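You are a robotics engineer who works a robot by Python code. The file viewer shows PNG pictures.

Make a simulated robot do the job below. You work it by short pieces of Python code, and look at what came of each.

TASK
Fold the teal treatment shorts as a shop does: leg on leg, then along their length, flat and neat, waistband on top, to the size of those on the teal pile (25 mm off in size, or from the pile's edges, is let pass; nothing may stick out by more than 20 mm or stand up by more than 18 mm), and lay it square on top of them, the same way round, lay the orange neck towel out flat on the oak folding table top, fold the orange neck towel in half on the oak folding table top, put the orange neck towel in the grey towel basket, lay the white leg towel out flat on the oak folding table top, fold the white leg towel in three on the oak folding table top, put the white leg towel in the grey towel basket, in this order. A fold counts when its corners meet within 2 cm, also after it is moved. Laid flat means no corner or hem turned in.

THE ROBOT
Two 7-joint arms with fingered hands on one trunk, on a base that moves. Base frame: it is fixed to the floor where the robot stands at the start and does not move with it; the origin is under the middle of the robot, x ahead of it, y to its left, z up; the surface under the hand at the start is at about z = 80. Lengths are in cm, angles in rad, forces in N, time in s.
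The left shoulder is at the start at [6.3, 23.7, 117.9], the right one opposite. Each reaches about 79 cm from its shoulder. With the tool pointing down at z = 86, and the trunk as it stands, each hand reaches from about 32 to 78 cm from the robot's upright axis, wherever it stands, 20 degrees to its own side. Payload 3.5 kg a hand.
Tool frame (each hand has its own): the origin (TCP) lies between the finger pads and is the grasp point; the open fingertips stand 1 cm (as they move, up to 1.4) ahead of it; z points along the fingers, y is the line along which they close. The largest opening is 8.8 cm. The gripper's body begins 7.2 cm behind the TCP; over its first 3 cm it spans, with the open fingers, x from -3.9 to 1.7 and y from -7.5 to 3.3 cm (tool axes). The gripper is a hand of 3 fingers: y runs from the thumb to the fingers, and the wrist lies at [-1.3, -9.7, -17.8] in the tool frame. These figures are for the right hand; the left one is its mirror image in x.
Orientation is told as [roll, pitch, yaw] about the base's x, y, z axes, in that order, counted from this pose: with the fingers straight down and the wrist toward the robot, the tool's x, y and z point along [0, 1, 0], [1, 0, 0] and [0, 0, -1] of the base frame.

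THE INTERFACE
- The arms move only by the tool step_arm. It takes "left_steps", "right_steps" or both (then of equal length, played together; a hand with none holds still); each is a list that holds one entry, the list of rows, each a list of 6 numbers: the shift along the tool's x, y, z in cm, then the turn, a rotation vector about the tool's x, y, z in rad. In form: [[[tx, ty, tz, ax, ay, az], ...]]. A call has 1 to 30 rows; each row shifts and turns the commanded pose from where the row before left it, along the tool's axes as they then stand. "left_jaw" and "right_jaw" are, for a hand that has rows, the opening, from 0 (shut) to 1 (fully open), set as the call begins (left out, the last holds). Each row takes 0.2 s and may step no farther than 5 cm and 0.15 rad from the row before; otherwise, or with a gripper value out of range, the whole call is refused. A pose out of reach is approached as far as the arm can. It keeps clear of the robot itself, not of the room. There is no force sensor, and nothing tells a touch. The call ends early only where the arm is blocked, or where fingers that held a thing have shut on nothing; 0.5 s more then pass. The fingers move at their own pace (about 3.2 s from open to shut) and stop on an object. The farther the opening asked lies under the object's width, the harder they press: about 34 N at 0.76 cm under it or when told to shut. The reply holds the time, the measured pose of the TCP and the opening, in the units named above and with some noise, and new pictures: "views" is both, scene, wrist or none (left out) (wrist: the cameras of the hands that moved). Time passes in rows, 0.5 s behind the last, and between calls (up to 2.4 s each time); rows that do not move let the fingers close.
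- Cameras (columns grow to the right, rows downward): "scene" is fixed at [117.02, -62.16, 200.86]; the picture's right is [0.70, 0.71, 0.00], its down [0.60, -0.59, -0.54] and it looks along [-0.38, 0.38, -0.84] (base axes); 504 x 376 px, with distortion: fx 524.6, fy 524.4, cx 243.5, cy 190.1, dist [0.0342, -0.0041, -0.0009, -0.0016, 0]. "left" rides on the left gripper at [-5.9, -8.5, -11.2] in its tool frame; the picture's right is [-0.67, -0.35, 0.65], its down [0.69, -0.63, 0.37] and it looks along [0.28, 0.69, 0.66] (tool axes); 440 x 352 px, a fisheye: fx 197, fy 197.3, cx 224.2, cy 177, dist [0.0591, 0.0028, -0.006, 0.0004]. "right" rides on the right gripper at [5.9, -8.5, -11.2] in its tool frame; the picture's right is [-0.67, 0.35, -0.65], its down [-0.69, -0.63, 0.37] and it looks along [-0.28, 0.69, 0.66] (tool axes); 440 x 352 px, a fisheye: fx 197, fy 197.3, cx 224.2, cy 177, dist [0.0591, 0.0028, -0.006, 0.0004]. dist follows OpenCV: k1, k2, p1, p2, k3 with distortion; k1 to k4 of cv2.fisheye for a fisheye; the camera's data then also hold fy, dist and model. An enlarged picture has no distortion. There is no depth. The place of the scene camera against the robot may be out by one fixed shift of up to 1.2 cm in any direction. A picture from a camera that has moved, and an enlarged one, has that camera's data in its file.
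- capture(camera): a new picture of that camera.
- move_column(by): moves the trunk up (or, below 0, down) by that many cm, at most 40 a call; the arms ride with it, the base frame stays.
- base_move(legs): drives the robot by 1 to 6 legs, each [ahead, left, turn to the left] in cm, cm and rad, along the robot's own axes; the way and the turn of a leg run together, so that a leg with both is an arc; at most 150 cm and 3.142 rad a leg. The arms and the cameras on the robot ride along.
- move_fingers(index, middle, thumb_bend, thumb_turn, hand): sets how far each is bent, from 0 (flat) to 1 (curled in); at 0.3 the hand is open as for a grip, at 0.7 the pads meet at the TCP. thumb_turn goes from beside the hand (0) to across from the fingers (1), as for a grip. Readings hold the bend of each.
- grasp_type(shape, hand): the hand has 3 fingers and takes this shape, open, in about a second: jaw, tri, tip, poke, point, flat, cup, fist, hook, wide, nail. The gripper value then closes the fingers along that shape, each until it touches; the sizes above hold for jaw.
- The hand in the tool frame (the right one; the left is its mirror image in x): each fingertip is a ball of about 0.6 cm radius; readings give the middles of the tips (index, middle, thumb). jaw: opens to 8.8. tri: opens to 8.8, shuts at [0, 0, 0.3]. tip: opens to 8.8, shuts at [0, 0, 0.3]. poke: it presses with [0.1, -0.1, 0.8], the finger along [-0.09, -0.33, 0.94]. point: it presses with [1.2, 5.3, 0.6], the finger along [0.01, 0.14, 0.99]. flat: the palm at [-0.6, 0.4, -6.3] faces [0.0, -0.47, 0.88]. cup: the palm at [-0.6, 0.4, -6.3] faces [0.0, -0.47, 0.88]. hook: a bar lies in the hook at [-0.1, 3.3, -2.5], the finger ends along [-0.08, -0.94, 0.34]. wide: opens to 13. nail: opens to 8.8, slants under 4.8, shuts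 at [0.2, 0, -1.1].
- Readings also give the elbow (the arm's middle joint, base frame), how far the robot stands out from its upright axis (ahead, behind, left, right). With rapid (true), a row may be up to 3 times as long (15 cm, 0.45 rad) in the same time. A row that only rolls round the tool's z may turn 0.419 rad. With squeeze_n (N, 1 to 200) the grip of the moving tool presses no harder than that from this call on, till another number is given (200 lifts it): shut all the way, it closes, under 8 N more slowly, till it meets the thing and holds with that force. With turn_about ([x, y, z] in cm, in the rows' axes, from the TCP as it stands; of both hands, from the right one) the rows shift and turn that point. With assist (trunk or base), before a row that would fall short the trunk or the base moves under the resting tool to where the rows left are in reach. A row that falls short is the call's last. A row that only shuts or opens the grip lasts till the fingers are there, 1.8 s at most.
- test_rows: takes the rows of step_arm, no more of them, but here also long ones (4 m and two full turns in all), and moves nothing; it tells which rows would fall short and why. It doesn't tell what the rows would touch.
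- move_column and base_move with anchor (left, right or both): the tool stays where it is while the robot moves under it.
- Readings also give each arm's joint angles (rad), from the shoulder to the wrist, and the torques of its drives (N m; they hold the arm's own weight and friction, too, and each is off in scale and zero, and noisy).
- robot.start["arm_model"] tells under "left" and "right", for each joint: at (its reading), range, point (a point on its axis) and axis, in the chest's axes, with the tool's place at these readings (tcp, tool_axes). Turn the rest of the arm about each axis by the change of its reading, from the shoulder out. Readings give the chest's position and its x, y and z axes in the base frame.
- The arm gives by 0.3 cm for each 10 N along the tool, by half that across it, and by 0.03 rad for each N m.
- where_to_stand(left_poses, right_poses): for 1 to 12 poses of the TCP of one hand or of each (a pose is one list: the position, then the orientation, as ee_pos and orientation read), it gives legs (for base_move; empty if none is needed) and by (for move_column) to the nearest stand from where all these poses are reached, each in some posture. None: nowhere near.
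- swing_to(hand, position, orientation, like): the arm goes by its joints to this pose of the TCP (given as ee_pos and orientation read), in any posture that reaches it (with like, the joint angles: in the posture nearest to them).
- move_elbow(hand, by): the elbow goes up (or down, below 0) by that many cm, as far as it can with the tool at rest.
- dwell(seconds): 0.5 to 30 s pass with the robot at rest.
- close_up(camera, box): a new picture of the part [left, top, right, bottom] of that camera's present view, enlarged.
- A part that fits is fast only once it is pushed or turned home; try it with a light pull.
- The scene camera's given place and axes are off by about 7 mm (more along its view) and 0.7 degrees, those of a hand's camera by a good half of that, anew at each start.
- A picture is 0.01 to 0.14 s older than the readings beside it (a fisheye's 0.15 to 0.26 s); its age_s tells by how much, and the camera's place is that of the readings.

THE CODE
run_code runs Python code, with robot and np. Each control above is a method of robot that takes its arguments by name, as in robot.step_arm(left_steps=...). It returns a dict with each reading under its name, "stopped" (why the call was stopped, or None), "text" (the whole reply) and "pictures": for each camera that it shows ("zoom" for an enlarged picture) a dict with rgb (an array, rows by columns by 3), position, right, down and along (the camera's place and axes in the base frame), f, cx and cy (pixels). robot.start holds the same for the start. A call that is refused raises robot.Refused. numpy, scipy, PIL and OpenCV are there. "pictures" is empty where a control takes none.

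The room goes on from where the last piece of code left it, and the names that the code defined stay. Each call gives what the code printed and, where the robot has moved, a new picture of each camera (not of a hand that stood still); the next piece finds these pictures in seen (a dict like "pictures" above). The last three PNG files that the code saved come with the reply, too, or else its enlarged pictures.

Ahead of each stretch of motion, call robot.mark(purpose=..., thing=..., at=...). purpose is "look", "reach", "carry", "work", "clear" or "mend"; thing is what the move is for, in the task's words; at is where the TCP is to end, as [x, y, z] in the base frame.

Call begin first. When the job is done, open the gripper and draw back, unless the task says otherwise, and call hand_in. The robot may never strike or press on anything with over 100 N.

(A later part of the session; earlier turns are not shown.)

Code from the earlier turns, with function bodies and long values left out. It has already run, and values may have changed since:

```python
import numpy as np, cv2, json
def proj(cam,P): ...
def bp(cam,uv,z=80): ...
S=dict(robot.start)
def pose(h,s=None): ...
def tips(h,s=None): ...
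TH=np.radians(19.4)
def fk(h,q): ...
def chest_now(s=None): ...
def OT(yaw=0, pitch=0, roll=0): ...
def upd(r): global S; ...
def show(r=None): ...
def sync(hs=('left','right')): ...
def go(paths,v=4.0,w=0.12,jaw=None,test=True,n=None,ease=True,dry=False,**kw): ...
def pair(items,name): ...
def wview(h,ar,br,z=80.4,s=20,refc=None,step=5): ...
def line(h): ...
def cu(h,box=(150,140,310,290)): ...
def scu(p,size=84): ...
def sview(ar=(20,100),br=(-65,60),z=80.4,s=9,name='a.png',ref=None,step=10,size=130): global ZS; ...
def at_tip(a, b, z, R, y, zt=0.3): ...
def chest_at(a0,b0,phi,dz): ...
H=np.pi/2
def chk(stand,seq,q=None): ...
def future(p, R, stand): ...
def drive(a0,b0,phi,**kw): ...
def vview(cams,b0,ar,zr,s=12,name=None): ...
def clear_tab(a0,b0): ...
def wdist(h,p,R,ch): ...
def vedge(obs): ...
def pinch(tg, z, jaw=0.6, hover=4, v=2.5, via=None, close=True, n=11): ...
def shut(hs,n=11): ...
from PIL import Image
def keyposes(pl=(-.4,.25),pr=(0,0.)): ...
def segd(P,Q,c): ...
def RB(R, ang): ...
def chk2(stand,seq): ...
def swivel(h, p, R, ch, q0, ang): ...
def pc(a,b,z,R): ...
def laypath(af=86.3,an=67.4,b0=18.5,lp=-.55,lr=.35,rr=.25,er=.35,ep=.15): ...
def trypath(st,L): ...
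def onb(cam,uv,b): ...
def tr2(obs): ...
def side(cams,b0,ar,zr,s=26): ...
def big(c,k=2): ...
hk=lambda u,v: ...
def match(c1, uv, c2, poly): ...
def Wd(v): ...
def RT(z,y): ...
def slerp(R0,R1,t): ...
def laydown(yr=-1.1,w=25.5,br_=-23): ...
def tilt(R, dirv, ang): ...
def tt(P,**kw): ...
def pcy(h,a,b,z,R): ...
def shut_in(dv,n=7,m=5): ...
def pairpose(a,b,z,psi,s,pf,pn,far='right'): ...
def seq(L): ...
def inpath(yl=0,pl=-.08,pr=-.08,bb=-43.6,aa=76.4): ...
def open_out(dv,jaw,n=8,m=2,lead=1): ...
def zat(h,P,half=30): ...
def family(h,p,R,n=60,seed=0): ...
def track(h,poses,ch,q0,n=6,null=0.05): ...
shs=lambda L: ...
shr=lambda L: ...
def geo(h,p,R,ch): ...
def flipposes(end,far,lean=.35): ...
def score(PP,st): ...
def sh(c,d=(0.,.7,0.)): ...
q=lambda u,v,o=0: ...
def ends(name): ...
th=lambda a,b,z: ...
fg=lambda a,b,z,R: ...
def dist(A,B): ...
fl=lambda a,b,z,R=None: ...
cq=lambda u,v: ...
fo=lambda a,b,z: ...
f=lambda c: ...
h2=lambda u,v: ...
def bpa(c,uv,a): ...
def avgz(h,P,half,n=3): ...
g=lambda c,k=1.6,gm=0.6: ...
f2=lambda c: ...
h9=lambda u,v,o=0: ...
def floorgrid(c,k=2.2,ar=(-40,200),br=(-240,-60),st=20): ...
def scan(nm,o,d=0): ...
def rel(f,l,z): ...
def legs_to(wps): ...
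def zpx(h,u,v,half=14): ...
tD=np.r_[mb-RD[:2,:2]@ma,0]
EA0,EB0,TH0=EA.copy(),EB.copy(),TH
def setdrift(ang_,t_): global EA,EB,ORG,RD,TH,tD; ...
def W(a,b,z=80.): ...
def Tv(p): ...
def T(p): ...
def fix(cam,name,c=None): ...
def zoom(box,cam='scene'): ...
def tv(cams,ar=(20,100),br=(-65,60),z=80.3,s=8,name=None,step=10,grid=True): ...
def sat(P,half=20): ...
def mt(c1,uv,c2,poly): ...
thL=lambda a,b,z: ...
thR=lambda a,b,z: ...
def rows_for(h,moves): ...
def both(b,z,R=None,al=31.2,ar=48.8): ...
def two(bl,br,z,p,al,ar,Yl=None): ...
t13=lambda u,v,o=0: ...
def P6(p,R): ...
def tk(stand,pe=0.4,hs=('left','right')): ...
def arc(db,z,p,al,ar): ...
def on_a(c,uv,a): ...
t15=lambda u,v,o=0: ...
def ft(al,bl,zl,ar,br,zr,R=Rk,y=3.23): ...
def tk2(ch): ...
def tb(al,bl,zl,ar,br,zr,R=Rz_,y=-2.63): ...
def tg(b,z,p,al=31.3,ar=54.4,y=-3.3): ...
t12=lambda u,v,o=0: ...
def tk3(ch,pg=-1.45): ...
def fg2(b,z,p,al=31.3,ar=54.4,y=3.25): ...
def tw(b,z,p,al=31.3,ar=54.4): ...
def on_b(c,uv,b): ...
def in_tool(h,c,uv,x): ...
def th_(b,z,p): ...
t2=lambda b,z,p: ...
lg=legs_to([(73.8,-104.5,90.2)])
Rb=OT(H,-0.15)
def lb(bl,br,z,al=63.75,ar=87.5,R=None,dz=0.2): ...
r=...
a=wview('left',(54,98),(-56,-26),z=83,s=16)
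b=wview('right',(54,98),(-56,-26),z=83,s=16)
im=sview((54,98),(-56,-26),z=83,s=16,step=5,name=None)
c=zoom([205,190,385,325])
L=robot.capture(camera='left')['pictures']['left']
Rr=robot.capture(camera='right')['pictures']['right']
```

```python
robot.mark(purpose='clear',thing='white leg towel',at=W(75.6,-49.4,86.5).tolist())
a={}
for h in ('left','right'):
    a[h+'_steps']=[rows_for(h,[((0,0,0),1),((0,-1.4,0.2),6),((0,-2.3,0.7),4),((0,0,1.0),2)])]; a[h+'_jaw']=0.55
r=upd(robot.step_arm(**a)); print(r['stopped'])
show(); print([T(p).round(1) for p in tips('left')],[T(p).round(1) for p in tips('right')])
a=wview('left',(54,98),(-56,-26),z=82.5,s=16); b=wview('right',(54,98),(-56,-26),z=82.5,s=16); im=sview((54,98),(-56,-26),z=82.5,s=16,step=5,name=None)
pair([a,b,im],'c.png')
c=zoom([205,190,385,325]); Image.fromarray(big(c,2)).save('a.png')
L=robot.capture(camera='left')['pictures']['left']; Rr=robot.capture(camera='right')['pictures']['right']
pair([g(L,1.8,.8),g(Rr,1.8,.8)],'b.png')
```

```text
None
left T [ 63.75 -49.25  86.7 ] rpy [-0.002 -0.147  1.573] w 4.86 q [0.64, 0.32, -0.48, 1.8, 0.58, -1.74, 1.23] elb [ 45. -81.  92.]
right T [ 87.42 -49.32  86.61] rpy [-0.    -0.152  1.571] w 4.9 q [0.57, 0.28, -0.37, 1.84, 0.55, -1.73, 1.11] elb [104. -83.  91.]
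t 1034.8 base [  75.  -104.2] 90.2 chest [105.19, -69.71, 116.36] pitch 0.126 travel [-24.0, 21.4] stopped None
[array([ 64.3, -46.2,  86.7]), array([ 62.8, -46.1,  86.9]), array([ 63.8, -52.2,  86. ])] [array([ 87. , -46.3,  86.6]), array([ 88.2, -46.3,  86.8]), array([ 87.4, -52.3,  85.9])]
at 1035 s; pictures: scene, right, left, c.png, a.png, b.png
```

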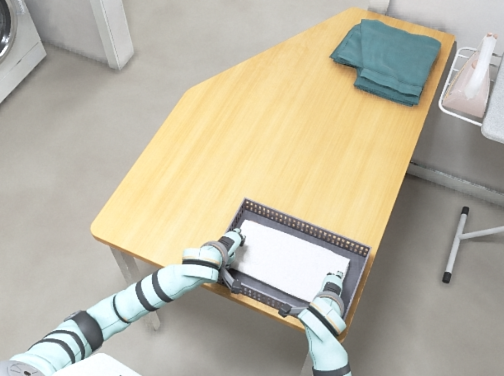

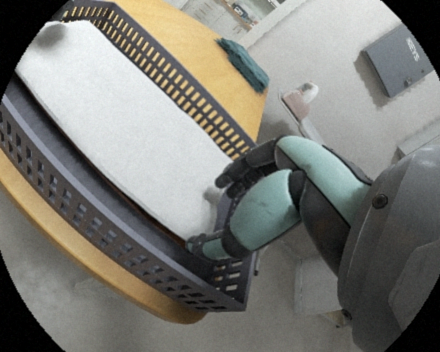

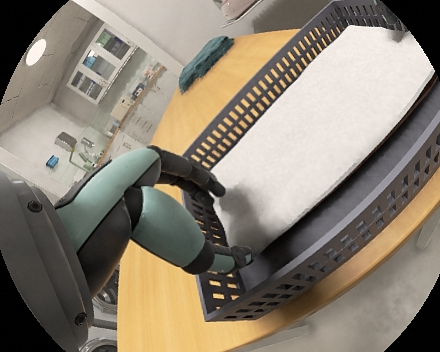

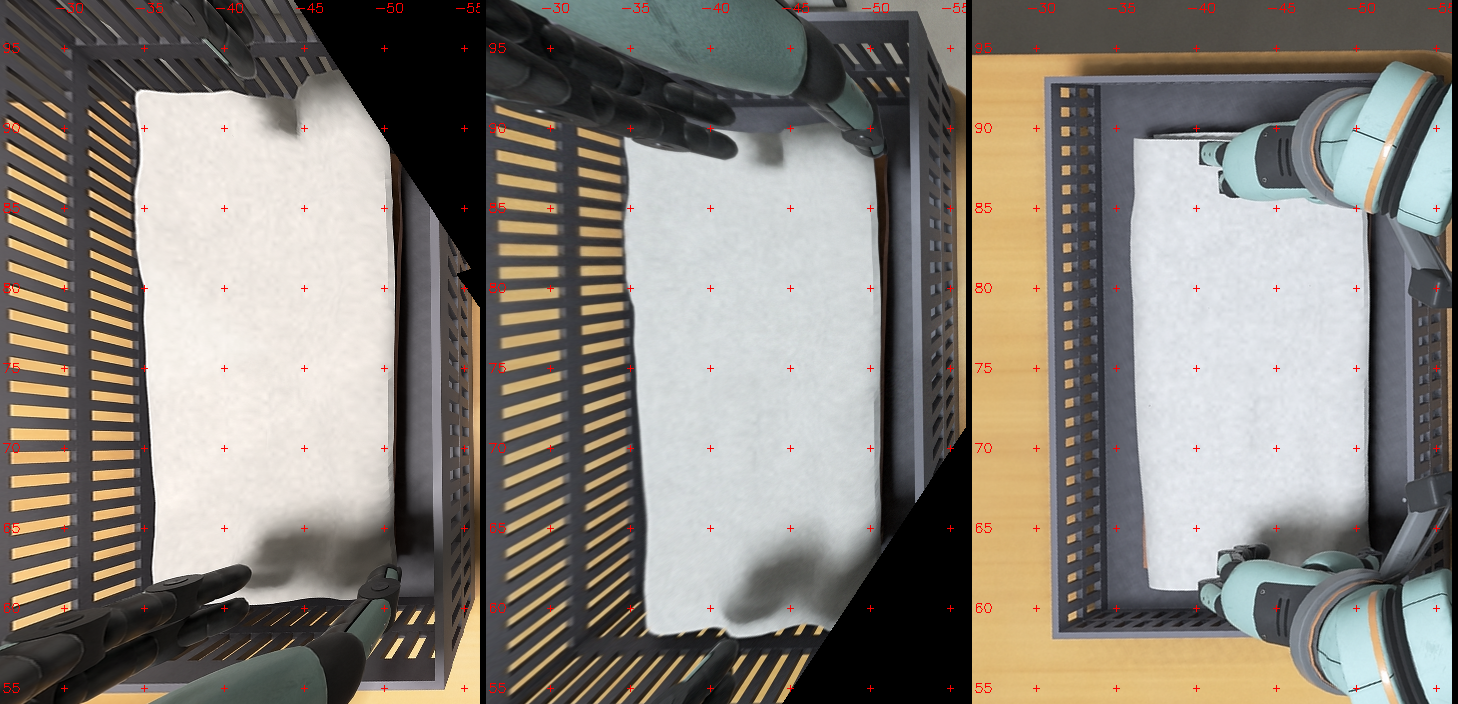

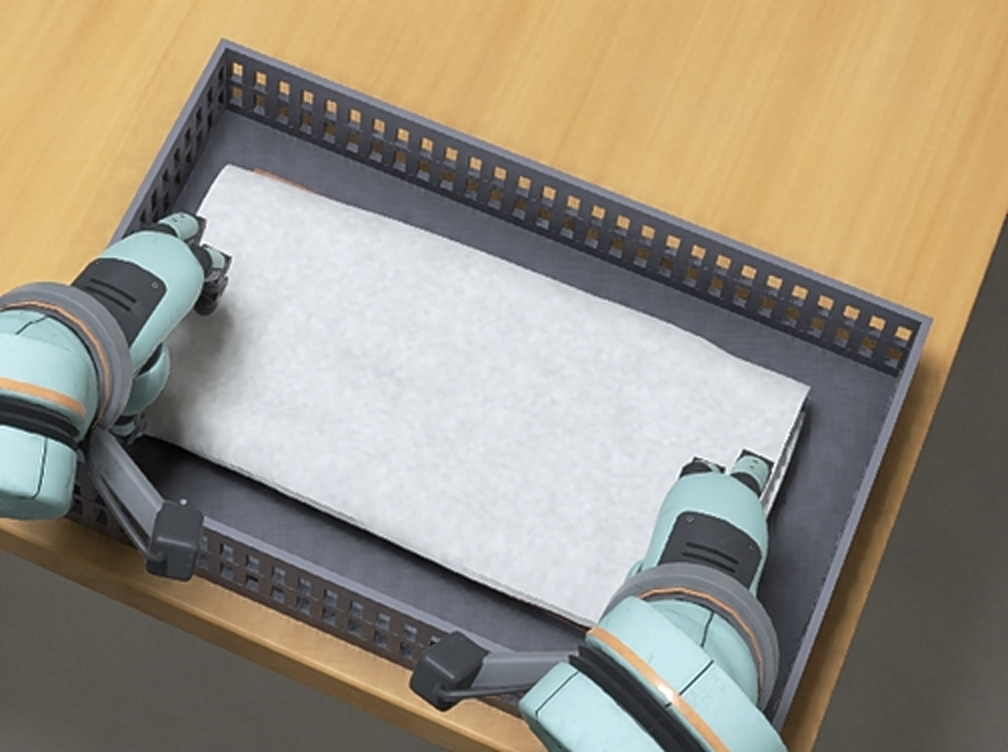

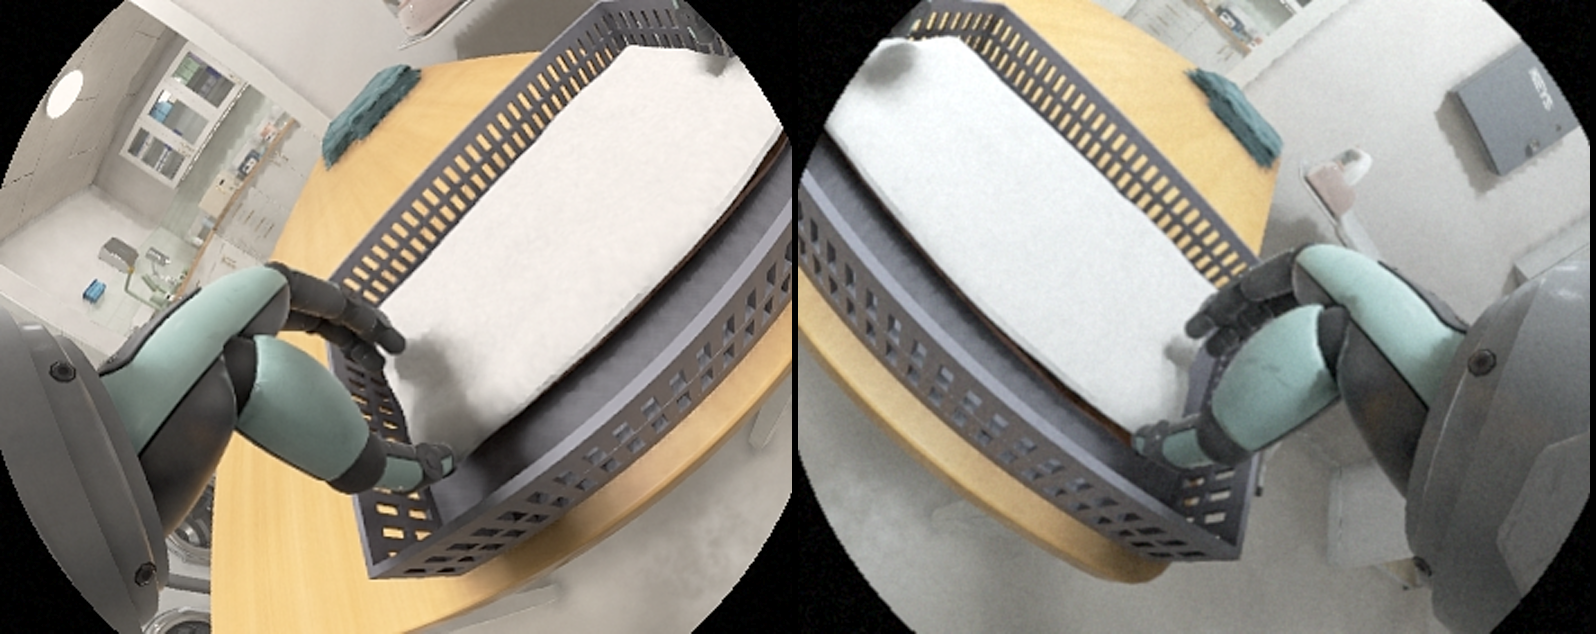

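```python
c6=zat('left',W(63,-50,82),30); c7=zat('right',W(88,-50,82),30)
pair([g(c6,1.6,.6),g(c7,1.6,.6)],'a.png')
c8=zat('right',W(62,-50,82),14); c9=zat('right',W(75,-50,82),30)
pair([g(c8,1.6,.6),g(c9,1.6,.6)],'b.png')
c1=sat(W(89.5,-39,82.3),9); Image.fromarray(g(c1,1.6,.8)).save('c.png')
```

```text
at 1035 s; pictures: a.png, b.png, c.png
```

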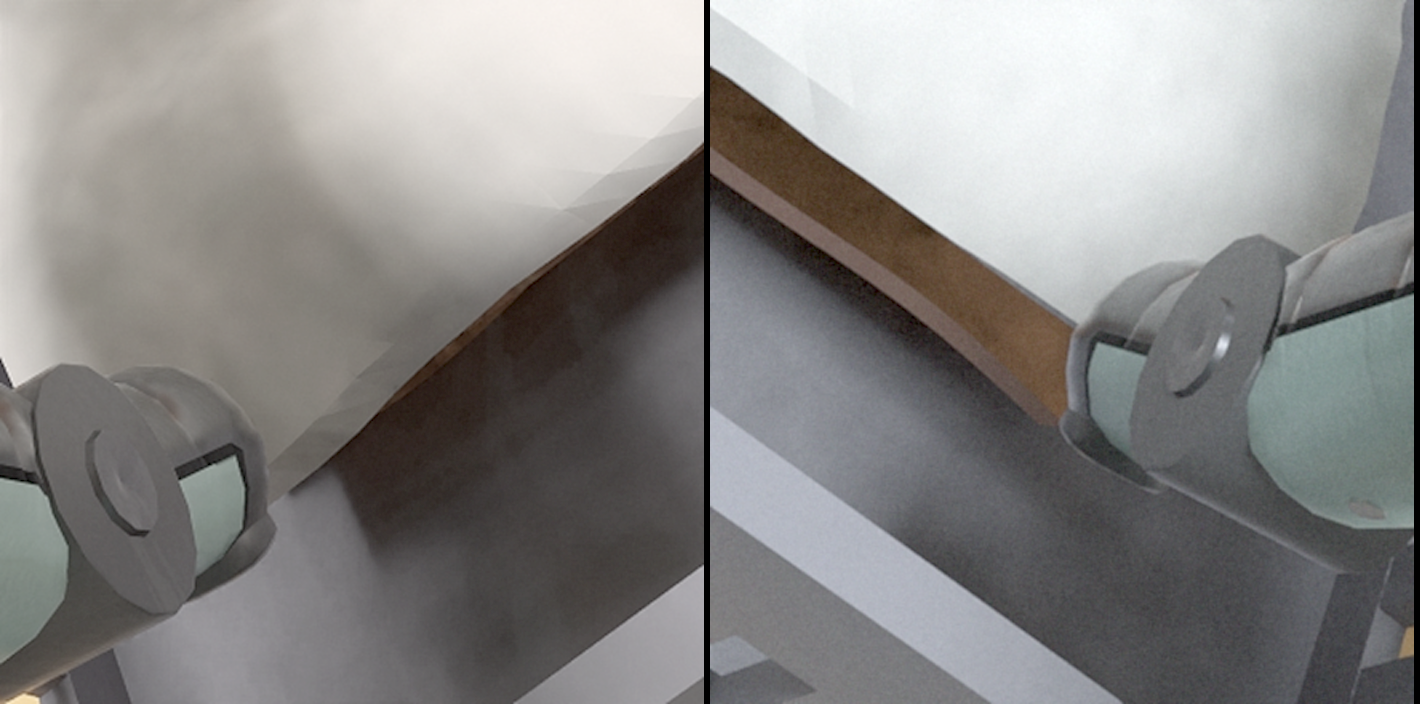

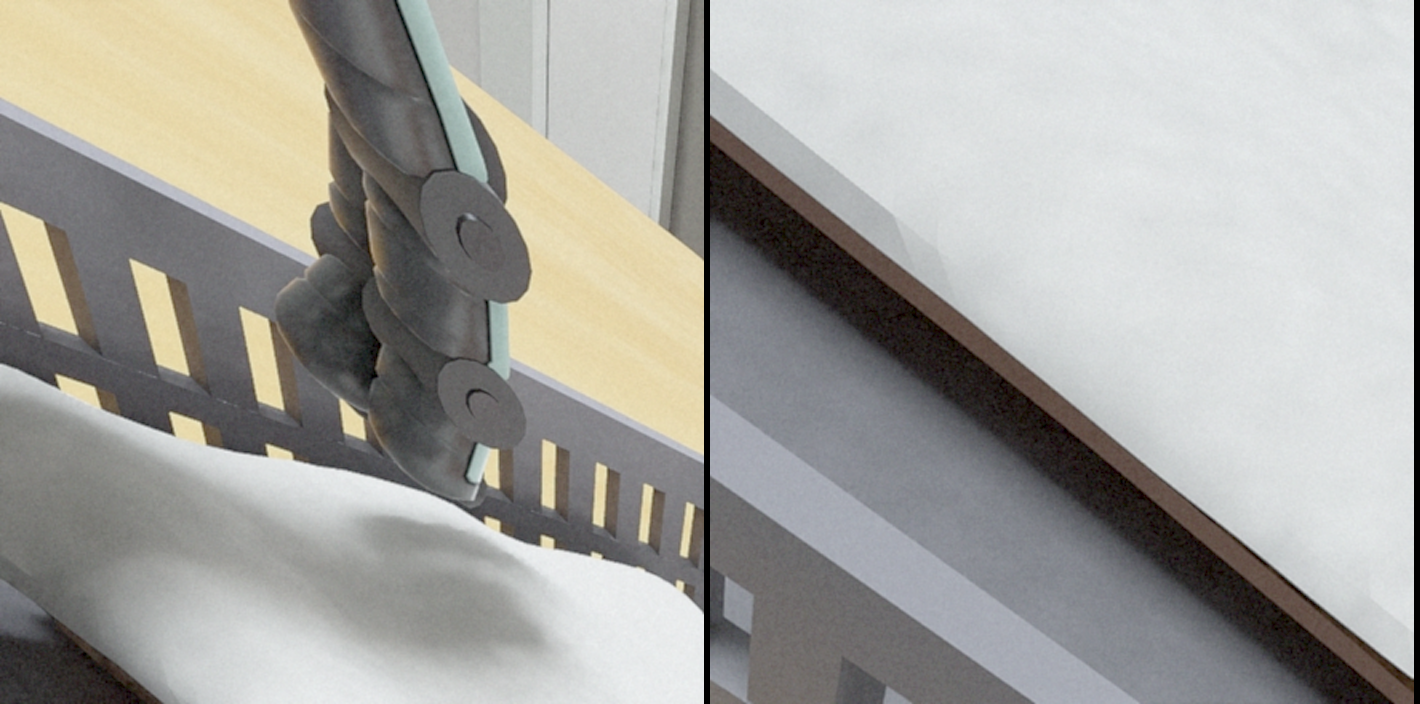

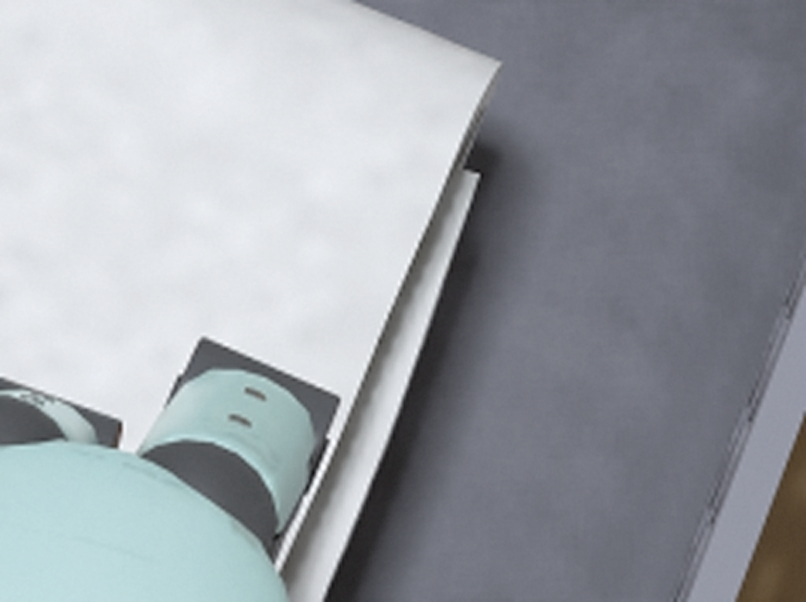

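```python
robot.mark(purpose='clear',thing='white leg towel',at=W(55.5,-44,94).tolist())
P={'left':[(W(62.5,-48.5,90.5),OT(H-0.1,-0.12)),(W(55.5,-43,93.5),OT(H-0.6,-0.05))],'right':[(W(88.5,-48.5,90.5),OT(H+0.1,-0.12)),(W(96.5,-43,93.5),OT(H+0.45,-0.05))]}
ch=chest_now()
for h in P: track(h,[pose(h)]+P[h],ch,S[h+'_joint angles'],n=4)
c=robot.capture(camera='right')['pictures']['right']; Image.fromarray(g(c,2.2,.8)).save('a.png'); cR=fix(c,'right')
go(P,v=2.0,dry=True)
```

```text
l [ 62. -48.  90.] err 0.0 0.00 q [ 0.72  0.39 -0.42  1.81  0.79 -1.79  1.14] m 0.70 elb [ 43. -79.  94.]
   l [ 55. -43.  94.] err 0.0 0.00 q [ 0.9   0.63 -0.34  1.45  1.37 -1.53  0.35] m 1.03 elb [ 38. -76. 101.]
   r [ 88. -48.  90.] err 0.0 0.00 q [ 0.66  0.35 -0.31  1.84  0.77 -1.81  1.04] m 0.67 elb [106. -80.  93.]
   r [ 96. -43.  94.] err 0.0 0.00 q [ 0.83  0.6  -0.21  1.51  1.26 -1.62  0.47] m 1.00 elb [111. -77.  99.]
TEST 9 every row is in reach
left fingertips at the last pose, as now bent (base frame): [[66.3, -17.8, 93.3], [64.9, -17.4, 93.4], [64.4, -23.6, 93.2]]
right fingertips at the last pose, as now bent (base frame): [[100.6, -4.0, 93.3], [101.6, -3.0, 93.4], [105.5, -7.7, 93.1]]
at 1035 s; pictures: scene, a.png
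```

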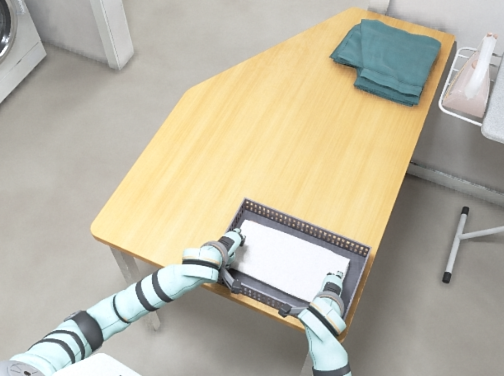

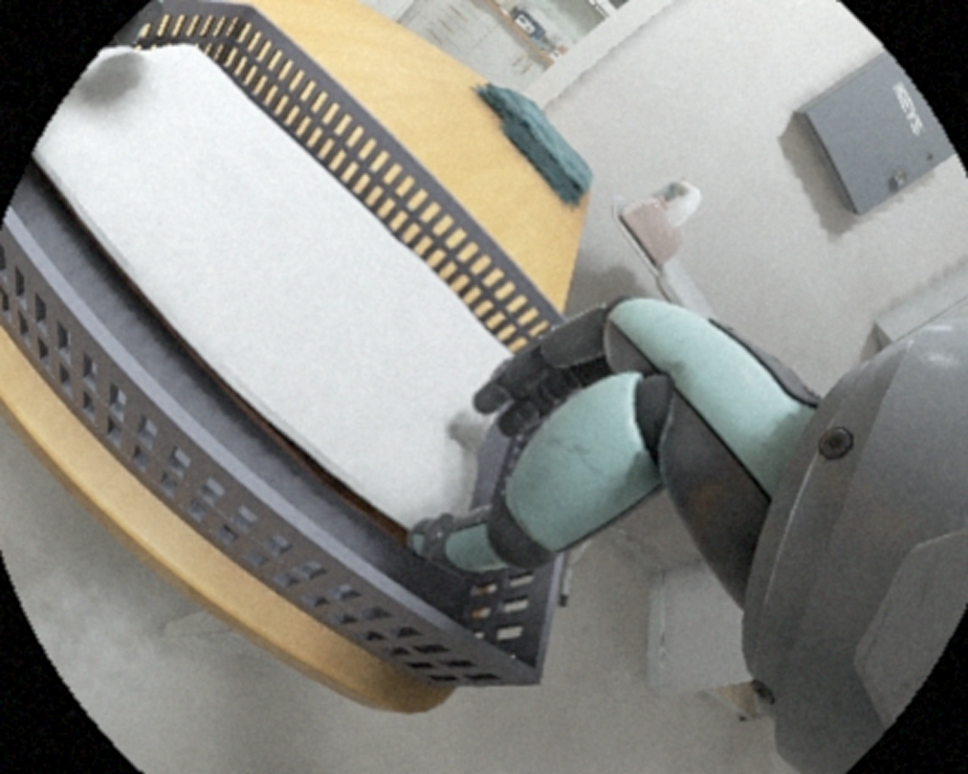

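```python
r=go(P,v=2.0,test=False); show()
c1=zat('left',W(61.5,-48.5,82),20); c2=zat('left',W(61.5,-39,82.3),20)
c3=zat('right',W(89.6,-48.5,82),20); c4=zat('right',W(89.6,-38,82.3),20)
pair([g(c1,1.7,.6),g(c2,1.7,.6)],'a.png'); pair([g(c3,1.7,.6),g(c4,1.7,.6)],'b.png')
c=zoom([205,190,385,325]); Image.fromarray(big(c,2)).save('c.png')
```

```text
left T [ 55.5  -43.05  93.58] rpy [-0.005 -0.052  0.971] w 4.86 q [0.87, 0.57, -0.24, 1.48, 1.35, -1.61, 0.34] elb [ 39. -76. 100.]
right T [ 96.42 -43.05  93.51] rpy [-2.00e-03 -5.20e-02  2.02e+00] w 4.9 q [0.81, 0.52, -0.11, 1.54, 1.22, -1.71, 0.45] elb [110. -77.  98.]
t 1037.0 base [  75.  -104.2] 90.2 chest [105.15, -69.62, 116.36] pitch 0.127 travel [-24.0, 21.4] stopped None
at 1037 s; pictures: scene, right, left, a.png, b.png, c.png
```

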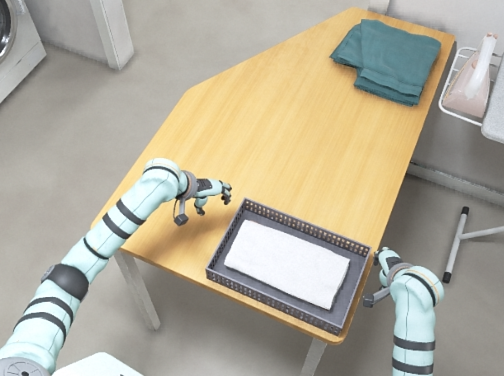

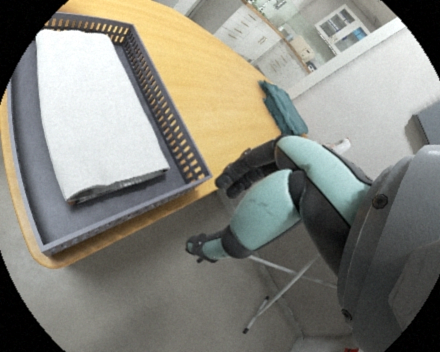

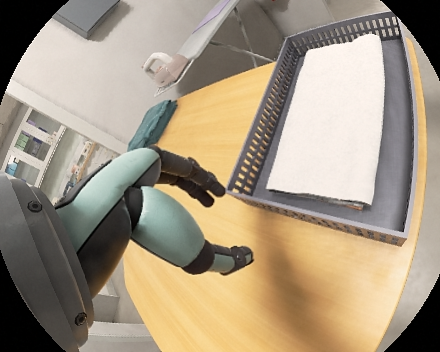

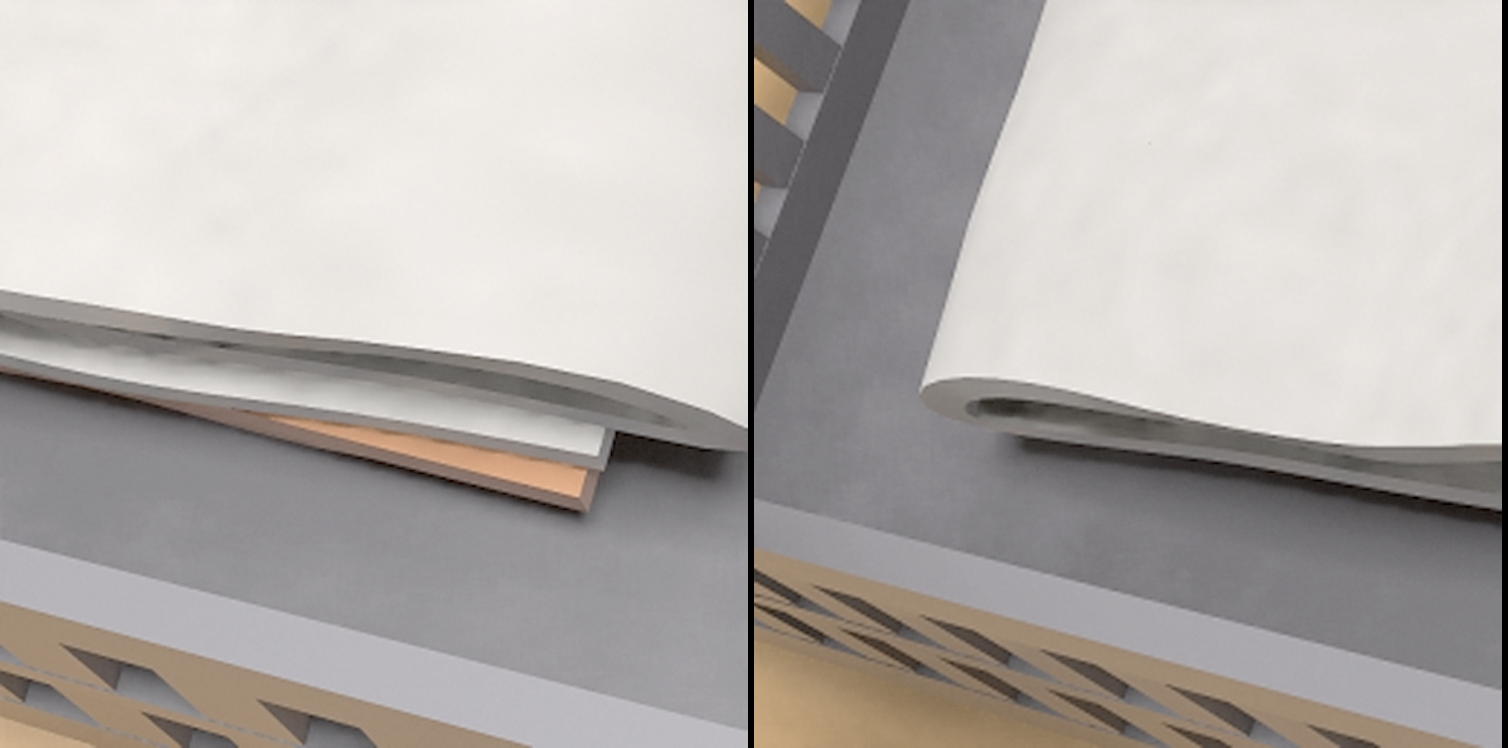

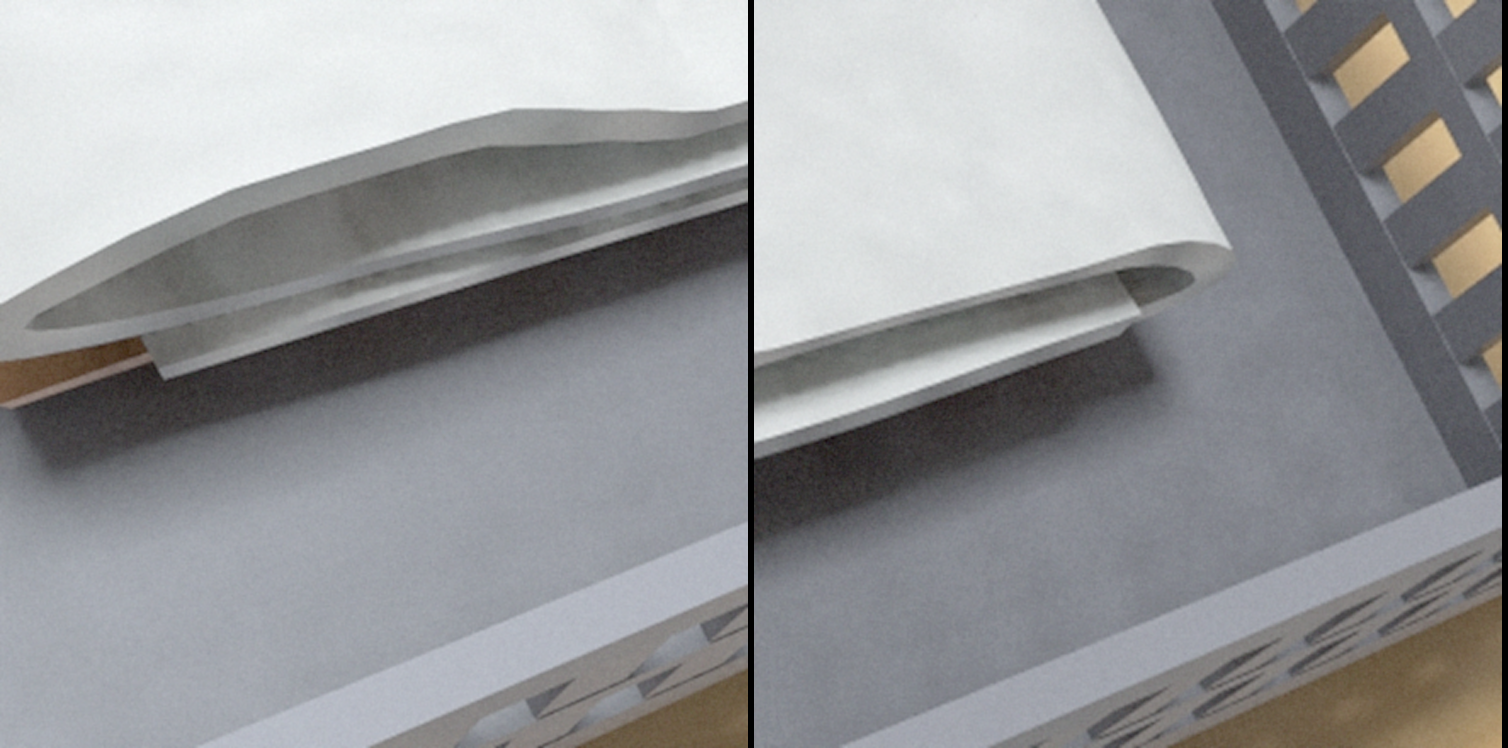

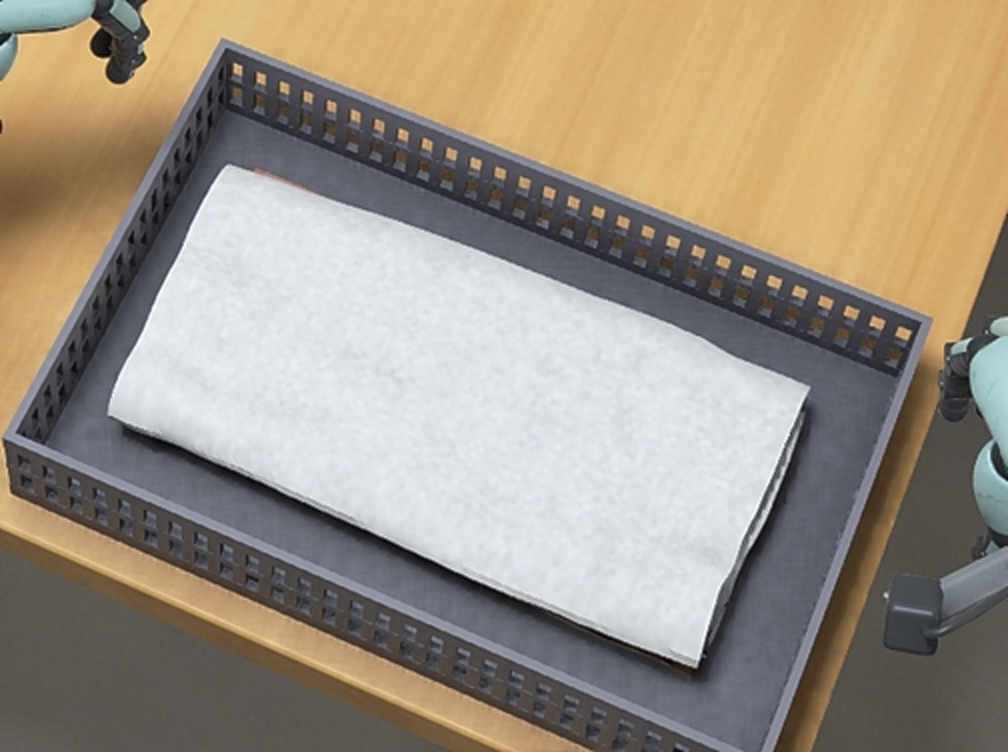

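```python
c1=zat('left',W(61.7,-49.8,82.3),12); c3=zat('right',W(89.6,-49.6,82.3),12)
c2=avgz('left',W(61.6,-38.6,82.4),11,4); c4=zat('right',W(89.6,-37.2,82.4),11)
pair([g(c1,1.7,.6),g(c3,1.7,.6)],'a.png')
im=big(c2,1.7).astype(float); im=np.clip((im-30)*2.0,0,255).astype('uint8')
pair([im,g(c4,1.7,.6)],'b.png')
s1=sat(W(89.6,-49.5,82.3),6); s2=sat(W(61.7,-50,82.3),6); s3=sat(W(89.6,-37.2,82.4),6)
pair([g(s2,1.2,.7),g(s1,1.2,.7),g(s3,1.2,.7)],'c.png')
```

```text
at 1037 s; pictures: a.png, b.png, c.png
```

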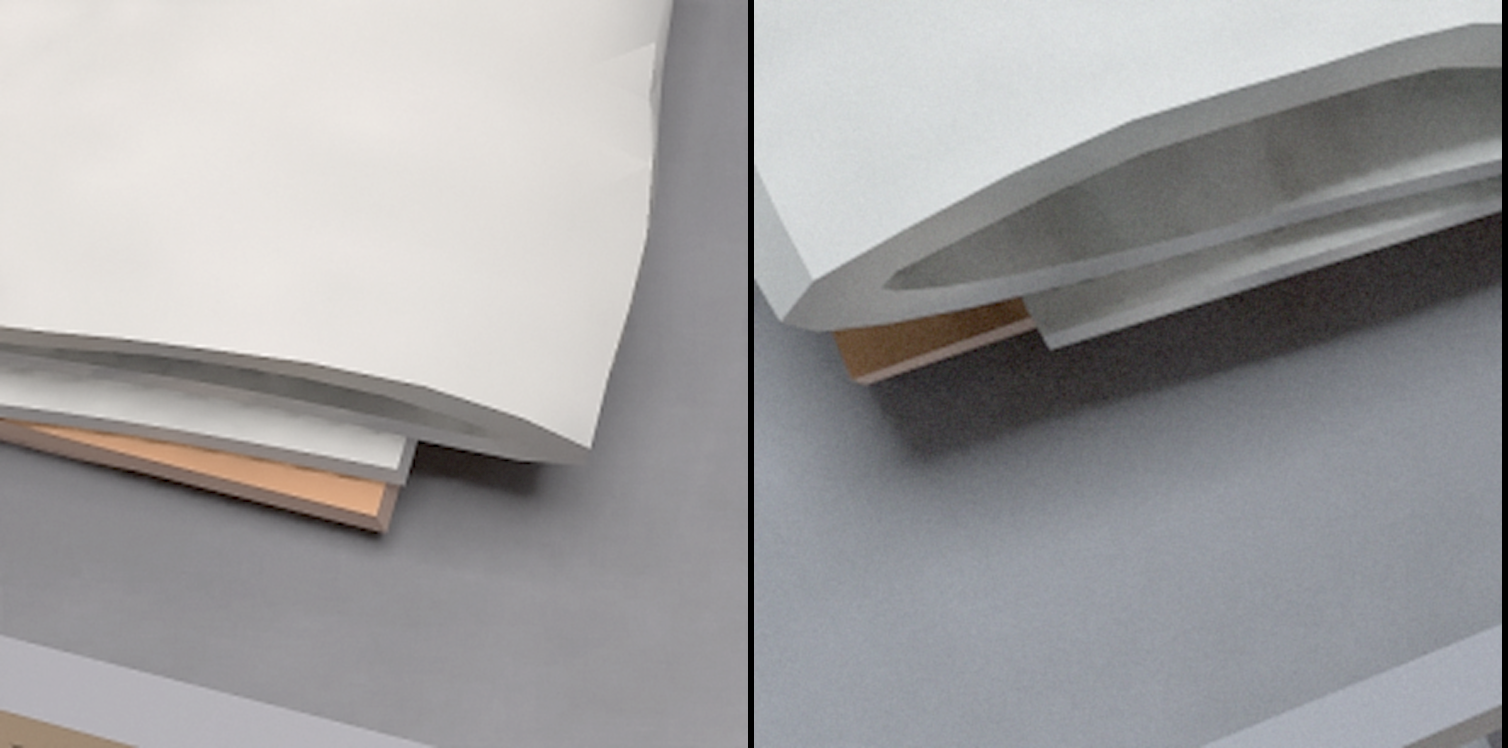

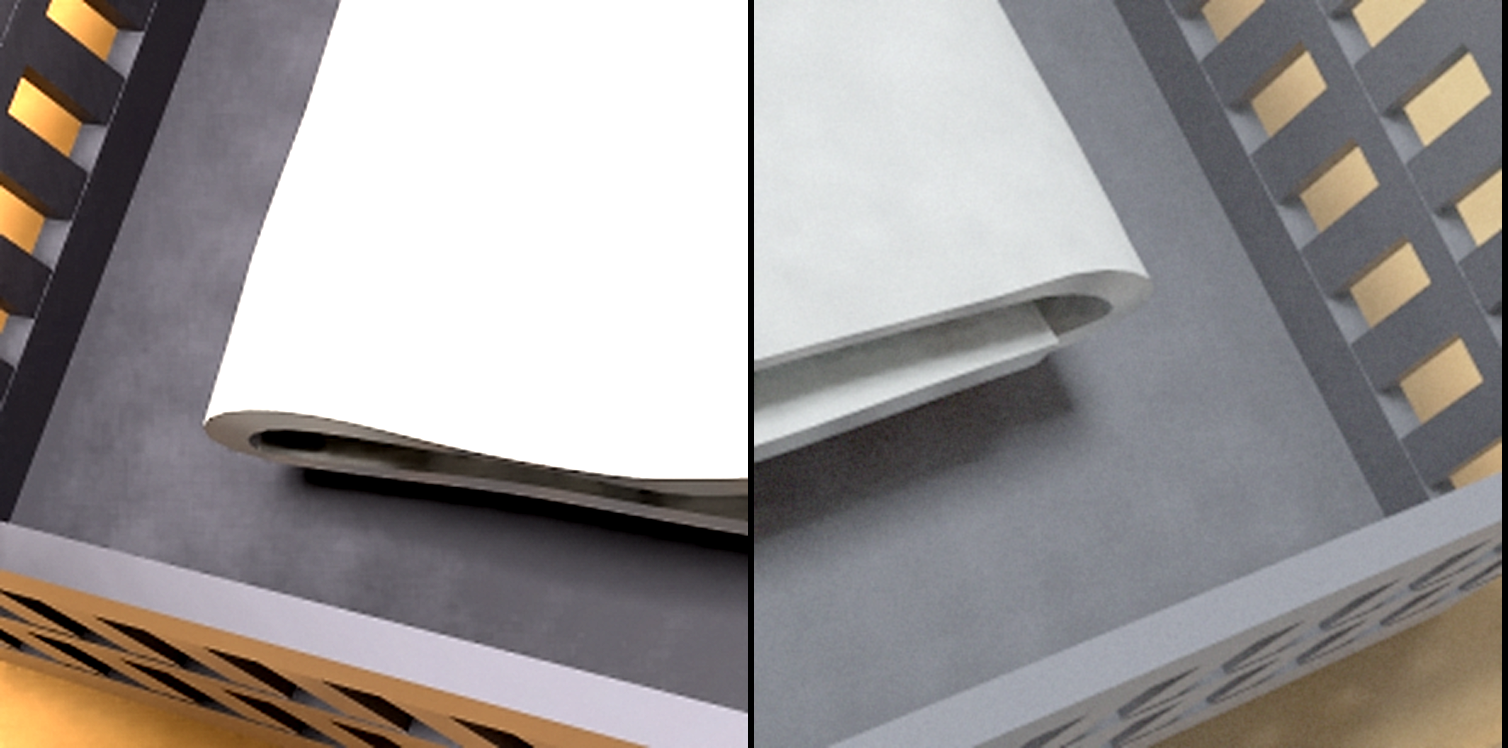

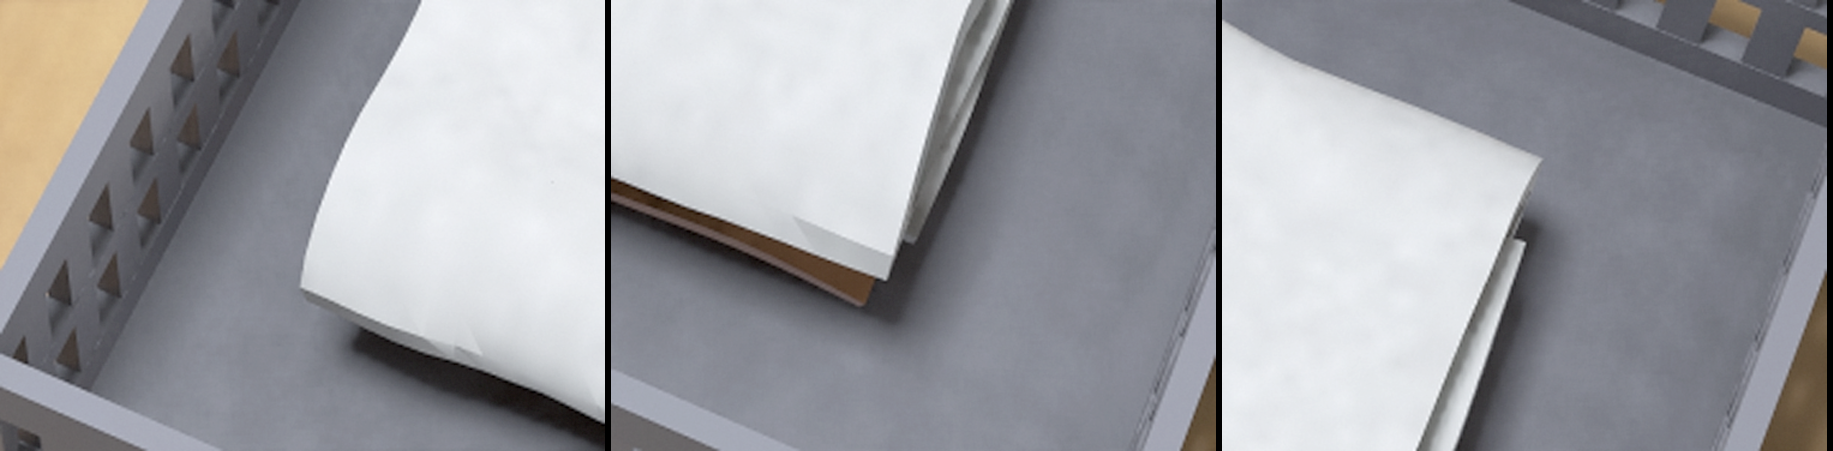

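```python
t17=lambda u,v,o=0:((u-o)/1.7,v/1.7)
print('f1 near',tr2([(c1,t17(589,455)),(s2,t12(302,294))]))
print('A near',[T(bp(c1,t17(401,477),z)).round(2) for z in (81.4,81.7,82.0)])
print('f1 near mid',[T(bp(c1,t17(545,445),z)).round(2) for z in (82.3,82.6,83)])
print('f1 far',tr2([(c3,t17(783,320,754)),(s1,t12(888,277,611))]))
print('A far',tr2([(c3,t17(1051,343,754)),(s1,t12(912,238,611))]))
print('f1 far mid',[T(bp(c3,t17(840,297,754),z)).round(2) for z in (82.3,82.6,83)])
print('A far1',[T(bp(c3,t17(1051,343,754),z)).round(2) for z in (81.7,82,82.3)])
print('f2 far',tr2([(c4,t17(1150,281,754)),(s3,t12(1541,160,1222))]))
print('B far',tr2([(c4,t17(1056,345,754)),(s3,t12(1525,242,1222))]))
print('orange far',tr2([(c3,t17(863,380,754)),(s1,t12(863,303,611))]))
print('f2 near',[T(bp(c2,t17(207,422),z)).round(2) for z in (82.4,82.8)])
c5=avgz('left',W(61.6,-38.4,82.4),7,6); im=big(c5,2).astype(float); im=(255*np.clip((im-15)/110,0,1)**0.8).astype('uint8'); Image.fromarray(im).save('a.png')
```

```text
f1 near (array([ 62. , -51.1,  82.7]), (array([0.09, 0.09]),))
A near [array([ 61.99, -50.09,  81.4 ]), array([ 61.91, -50.14,  81.7 ]), array([ 61.83, -50.19,  82.  ])]
f1 near mid [array([ 62.13, -50.88,  82.3 ]), array([ 62.05, -50.92,  82.6 ]), array([ 61.94, -50.97,  83.  ])]
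f1 far (array([ 89.4, -51. ,  84.2]), (array([0.03, 0.03]),))
A far (array([ 89.5, -49.8,  82.5]), (array([0.02, 0.02]),))
f1 far mid [array([ 88.78, -50.5 ,  82.3 ]), array([ 88.87, -50.55,  82.6 ]), array([ 88.98, -50.6 ,  83.  ])]
A far1 [array([ 89.27, -49.62,  81.7 ]), array([ 89.35, -49.67,  82.  ]), array([ 89.42, -49.72,  82.3 ])]
f2 far (array([ 89.3, -36.8,  83.5]), (array([0.18, 0.18]),))
B far (array([ 89.5, -37.8,  83.1]), (array([0.17, 0.17]),))
orange far (array([ 89.2, -50.5,  81.8]), (array([0.04, 0.04]),))
f2 near [array([ 61.58, -37.03,  82.4 ]), array([ 61.48, -37.33,  82.8 ])]
at 1037 s; pictures: a.png
```

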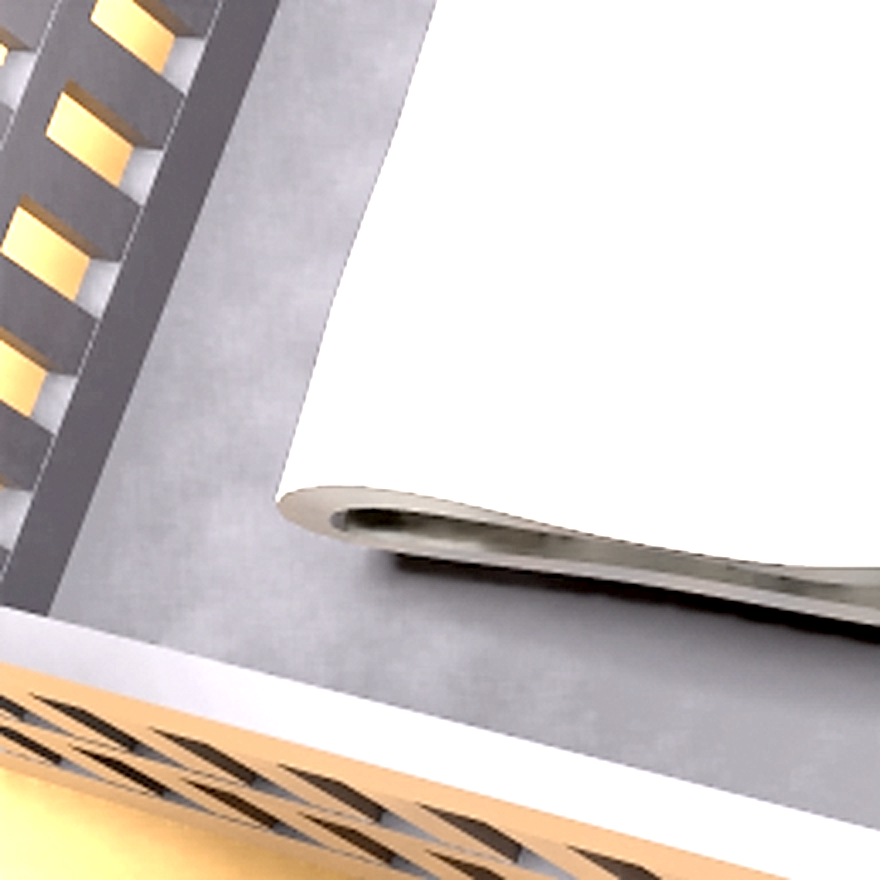

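```python
c6=zat('left',W(89.4,-50.3,83),9); c7=zat('right',W(62,-50.3,82.7),9)
pair([g(c6,1.7,1.0),g(c7,1.7,.7)],'a.png')
for z in (82.5,83,83.5,84.2): print(z,T(bp(c3,t17(783,320,754),z)).round(2),(proj(c6,bp(c3,t17(783,320,754),z))*1.7).round())
print((proj(c7,W(62,-51.1,82.7))*1.7+[754,0]).round())
print('dark patch',[T(bp(c5,h2(405,522),z)).round(2) for z in (82,82.4)],'apex',[T(bp(c5,h2(280,500),z)).round(2) for z in (82.4,82.8)])
```

```text
82.5 [ 88.88 -50.8   82.5 ] [388. 592.]
83 [ 89.03 -50.86  83.  ] [406. 510.]
83.5 [ 89.17 -50.92  83.5 ] [425. 425.]
84.2 [ 89.37 -51.01  84.2 ] [452. 301.]
[1094.  626.]
dark patch [array([ 61.7 , -37.99,  82.  ]), array([ 61.6 , -38.28,  82.4 ])] apex [array([ 61.57, -37.03,  82.4 ]), array([ 61.47, -37.33,  82.8 ])]
at 1037 s; pictures: a.png
```

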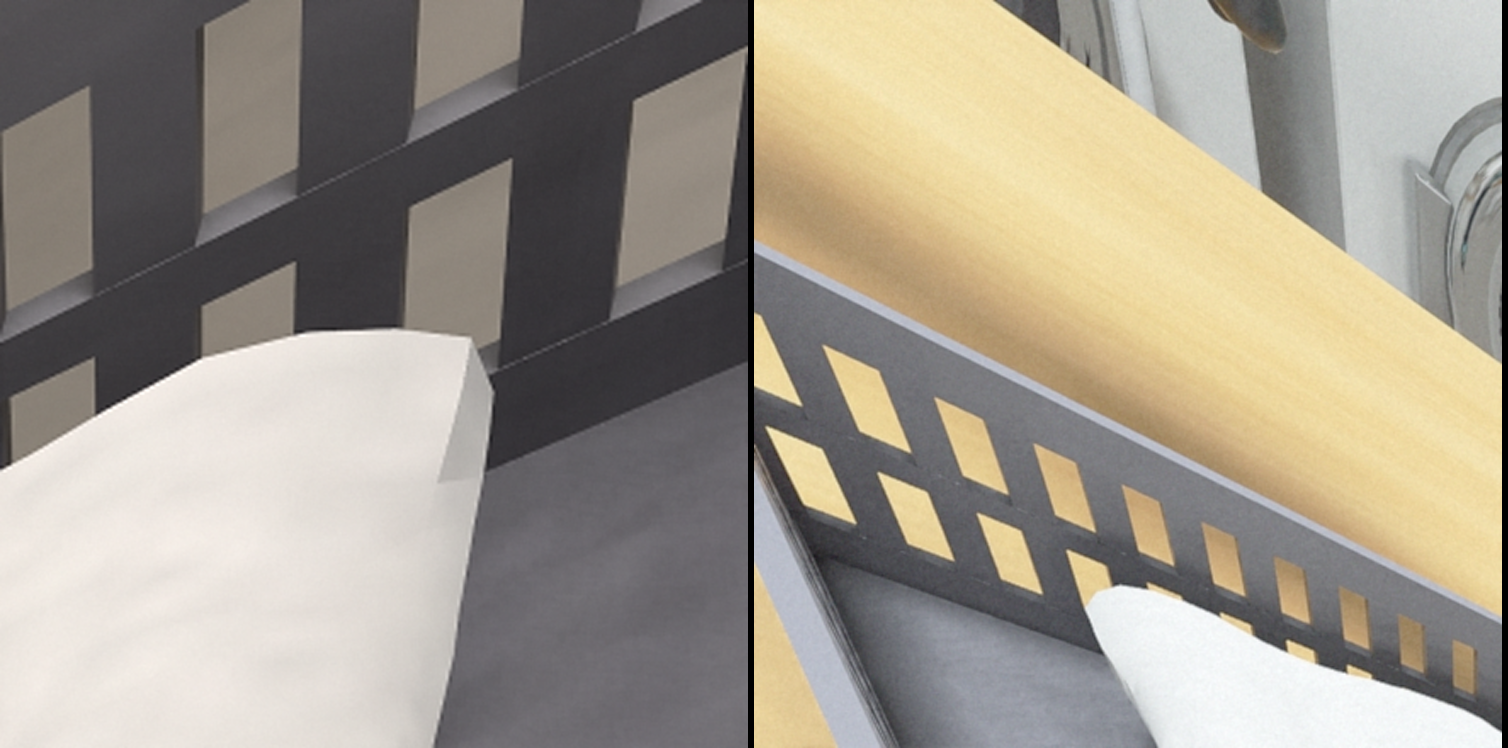

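```python
robot.mark(purpose='work',thing='white leg towel',at=W(88.0,-46.9,83.5).tolist())
Rt=OT(H+0.1,-0.2)
P={'right':[at_tip(90.5,-49,90.0,OT(H+0.25,-0.12),-3.07),at_tip(88.3,-49.7,86.0,Rt,-3.07),at_tip(88.3,-49.8,84.4,Rt,-3.07)],
   'left':[(W(52.5,-36,90.5),OT(H-0.65,-0.2)),(W(50.2,-30.5,87.5),OT(H-0.7,-0.37)),(W(49.8,-29.5,87.0),OT(H-0.7,-0.4))]}
r=go(P,v=2.0)
r=go({'right':[at_tip(88.3,-49.9,82.65,Rt,-3.07)]},n=3,test=False)
print(line('right'),[T(p).round(1) for p in tips('right')])
c2=zat('left',W(62,-38.5,82.4),16); print(T(c2['position']).round(1))
c3=zat('right',W(88.5,-49.5,82.3),40)
pair([g(c2,1.8,.6),g(c3,1.6,.7)],'a.png')
```

```text
TEST 10 left hand would fall short: row 9, 10 (row 9: the arm is stretched; short by 1.1 cm and 0.035 rad; the last pose is in reach with the trunk moved by -10.0 cm; with assist the robot looks for a place from which the rows are in reach)
left fingertips at the last pose, as now bent (base frame): [[56.3, -7.5, 87.9], [54.9, -7.0, 88.0], [54.0, -12.8, 85.7]]
right fingertips at the last pose, as now bent (base frame): [[94.9, -9.9, 85.6], [96.1, -9.3, 85.7], [98.1, -15.0, 84.4]]
Traceback (most recent call last):
  File "code433", line 5, in <module>
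    r=go(P,v=2.0)
  File "code13", line 29, in go
    if 'fall short' in t: raise Exception('short')
                          ^^^^^^^^^^^^^^^^^^^^^^^^
Exception: short
at 1037 s; pictures: scene
```

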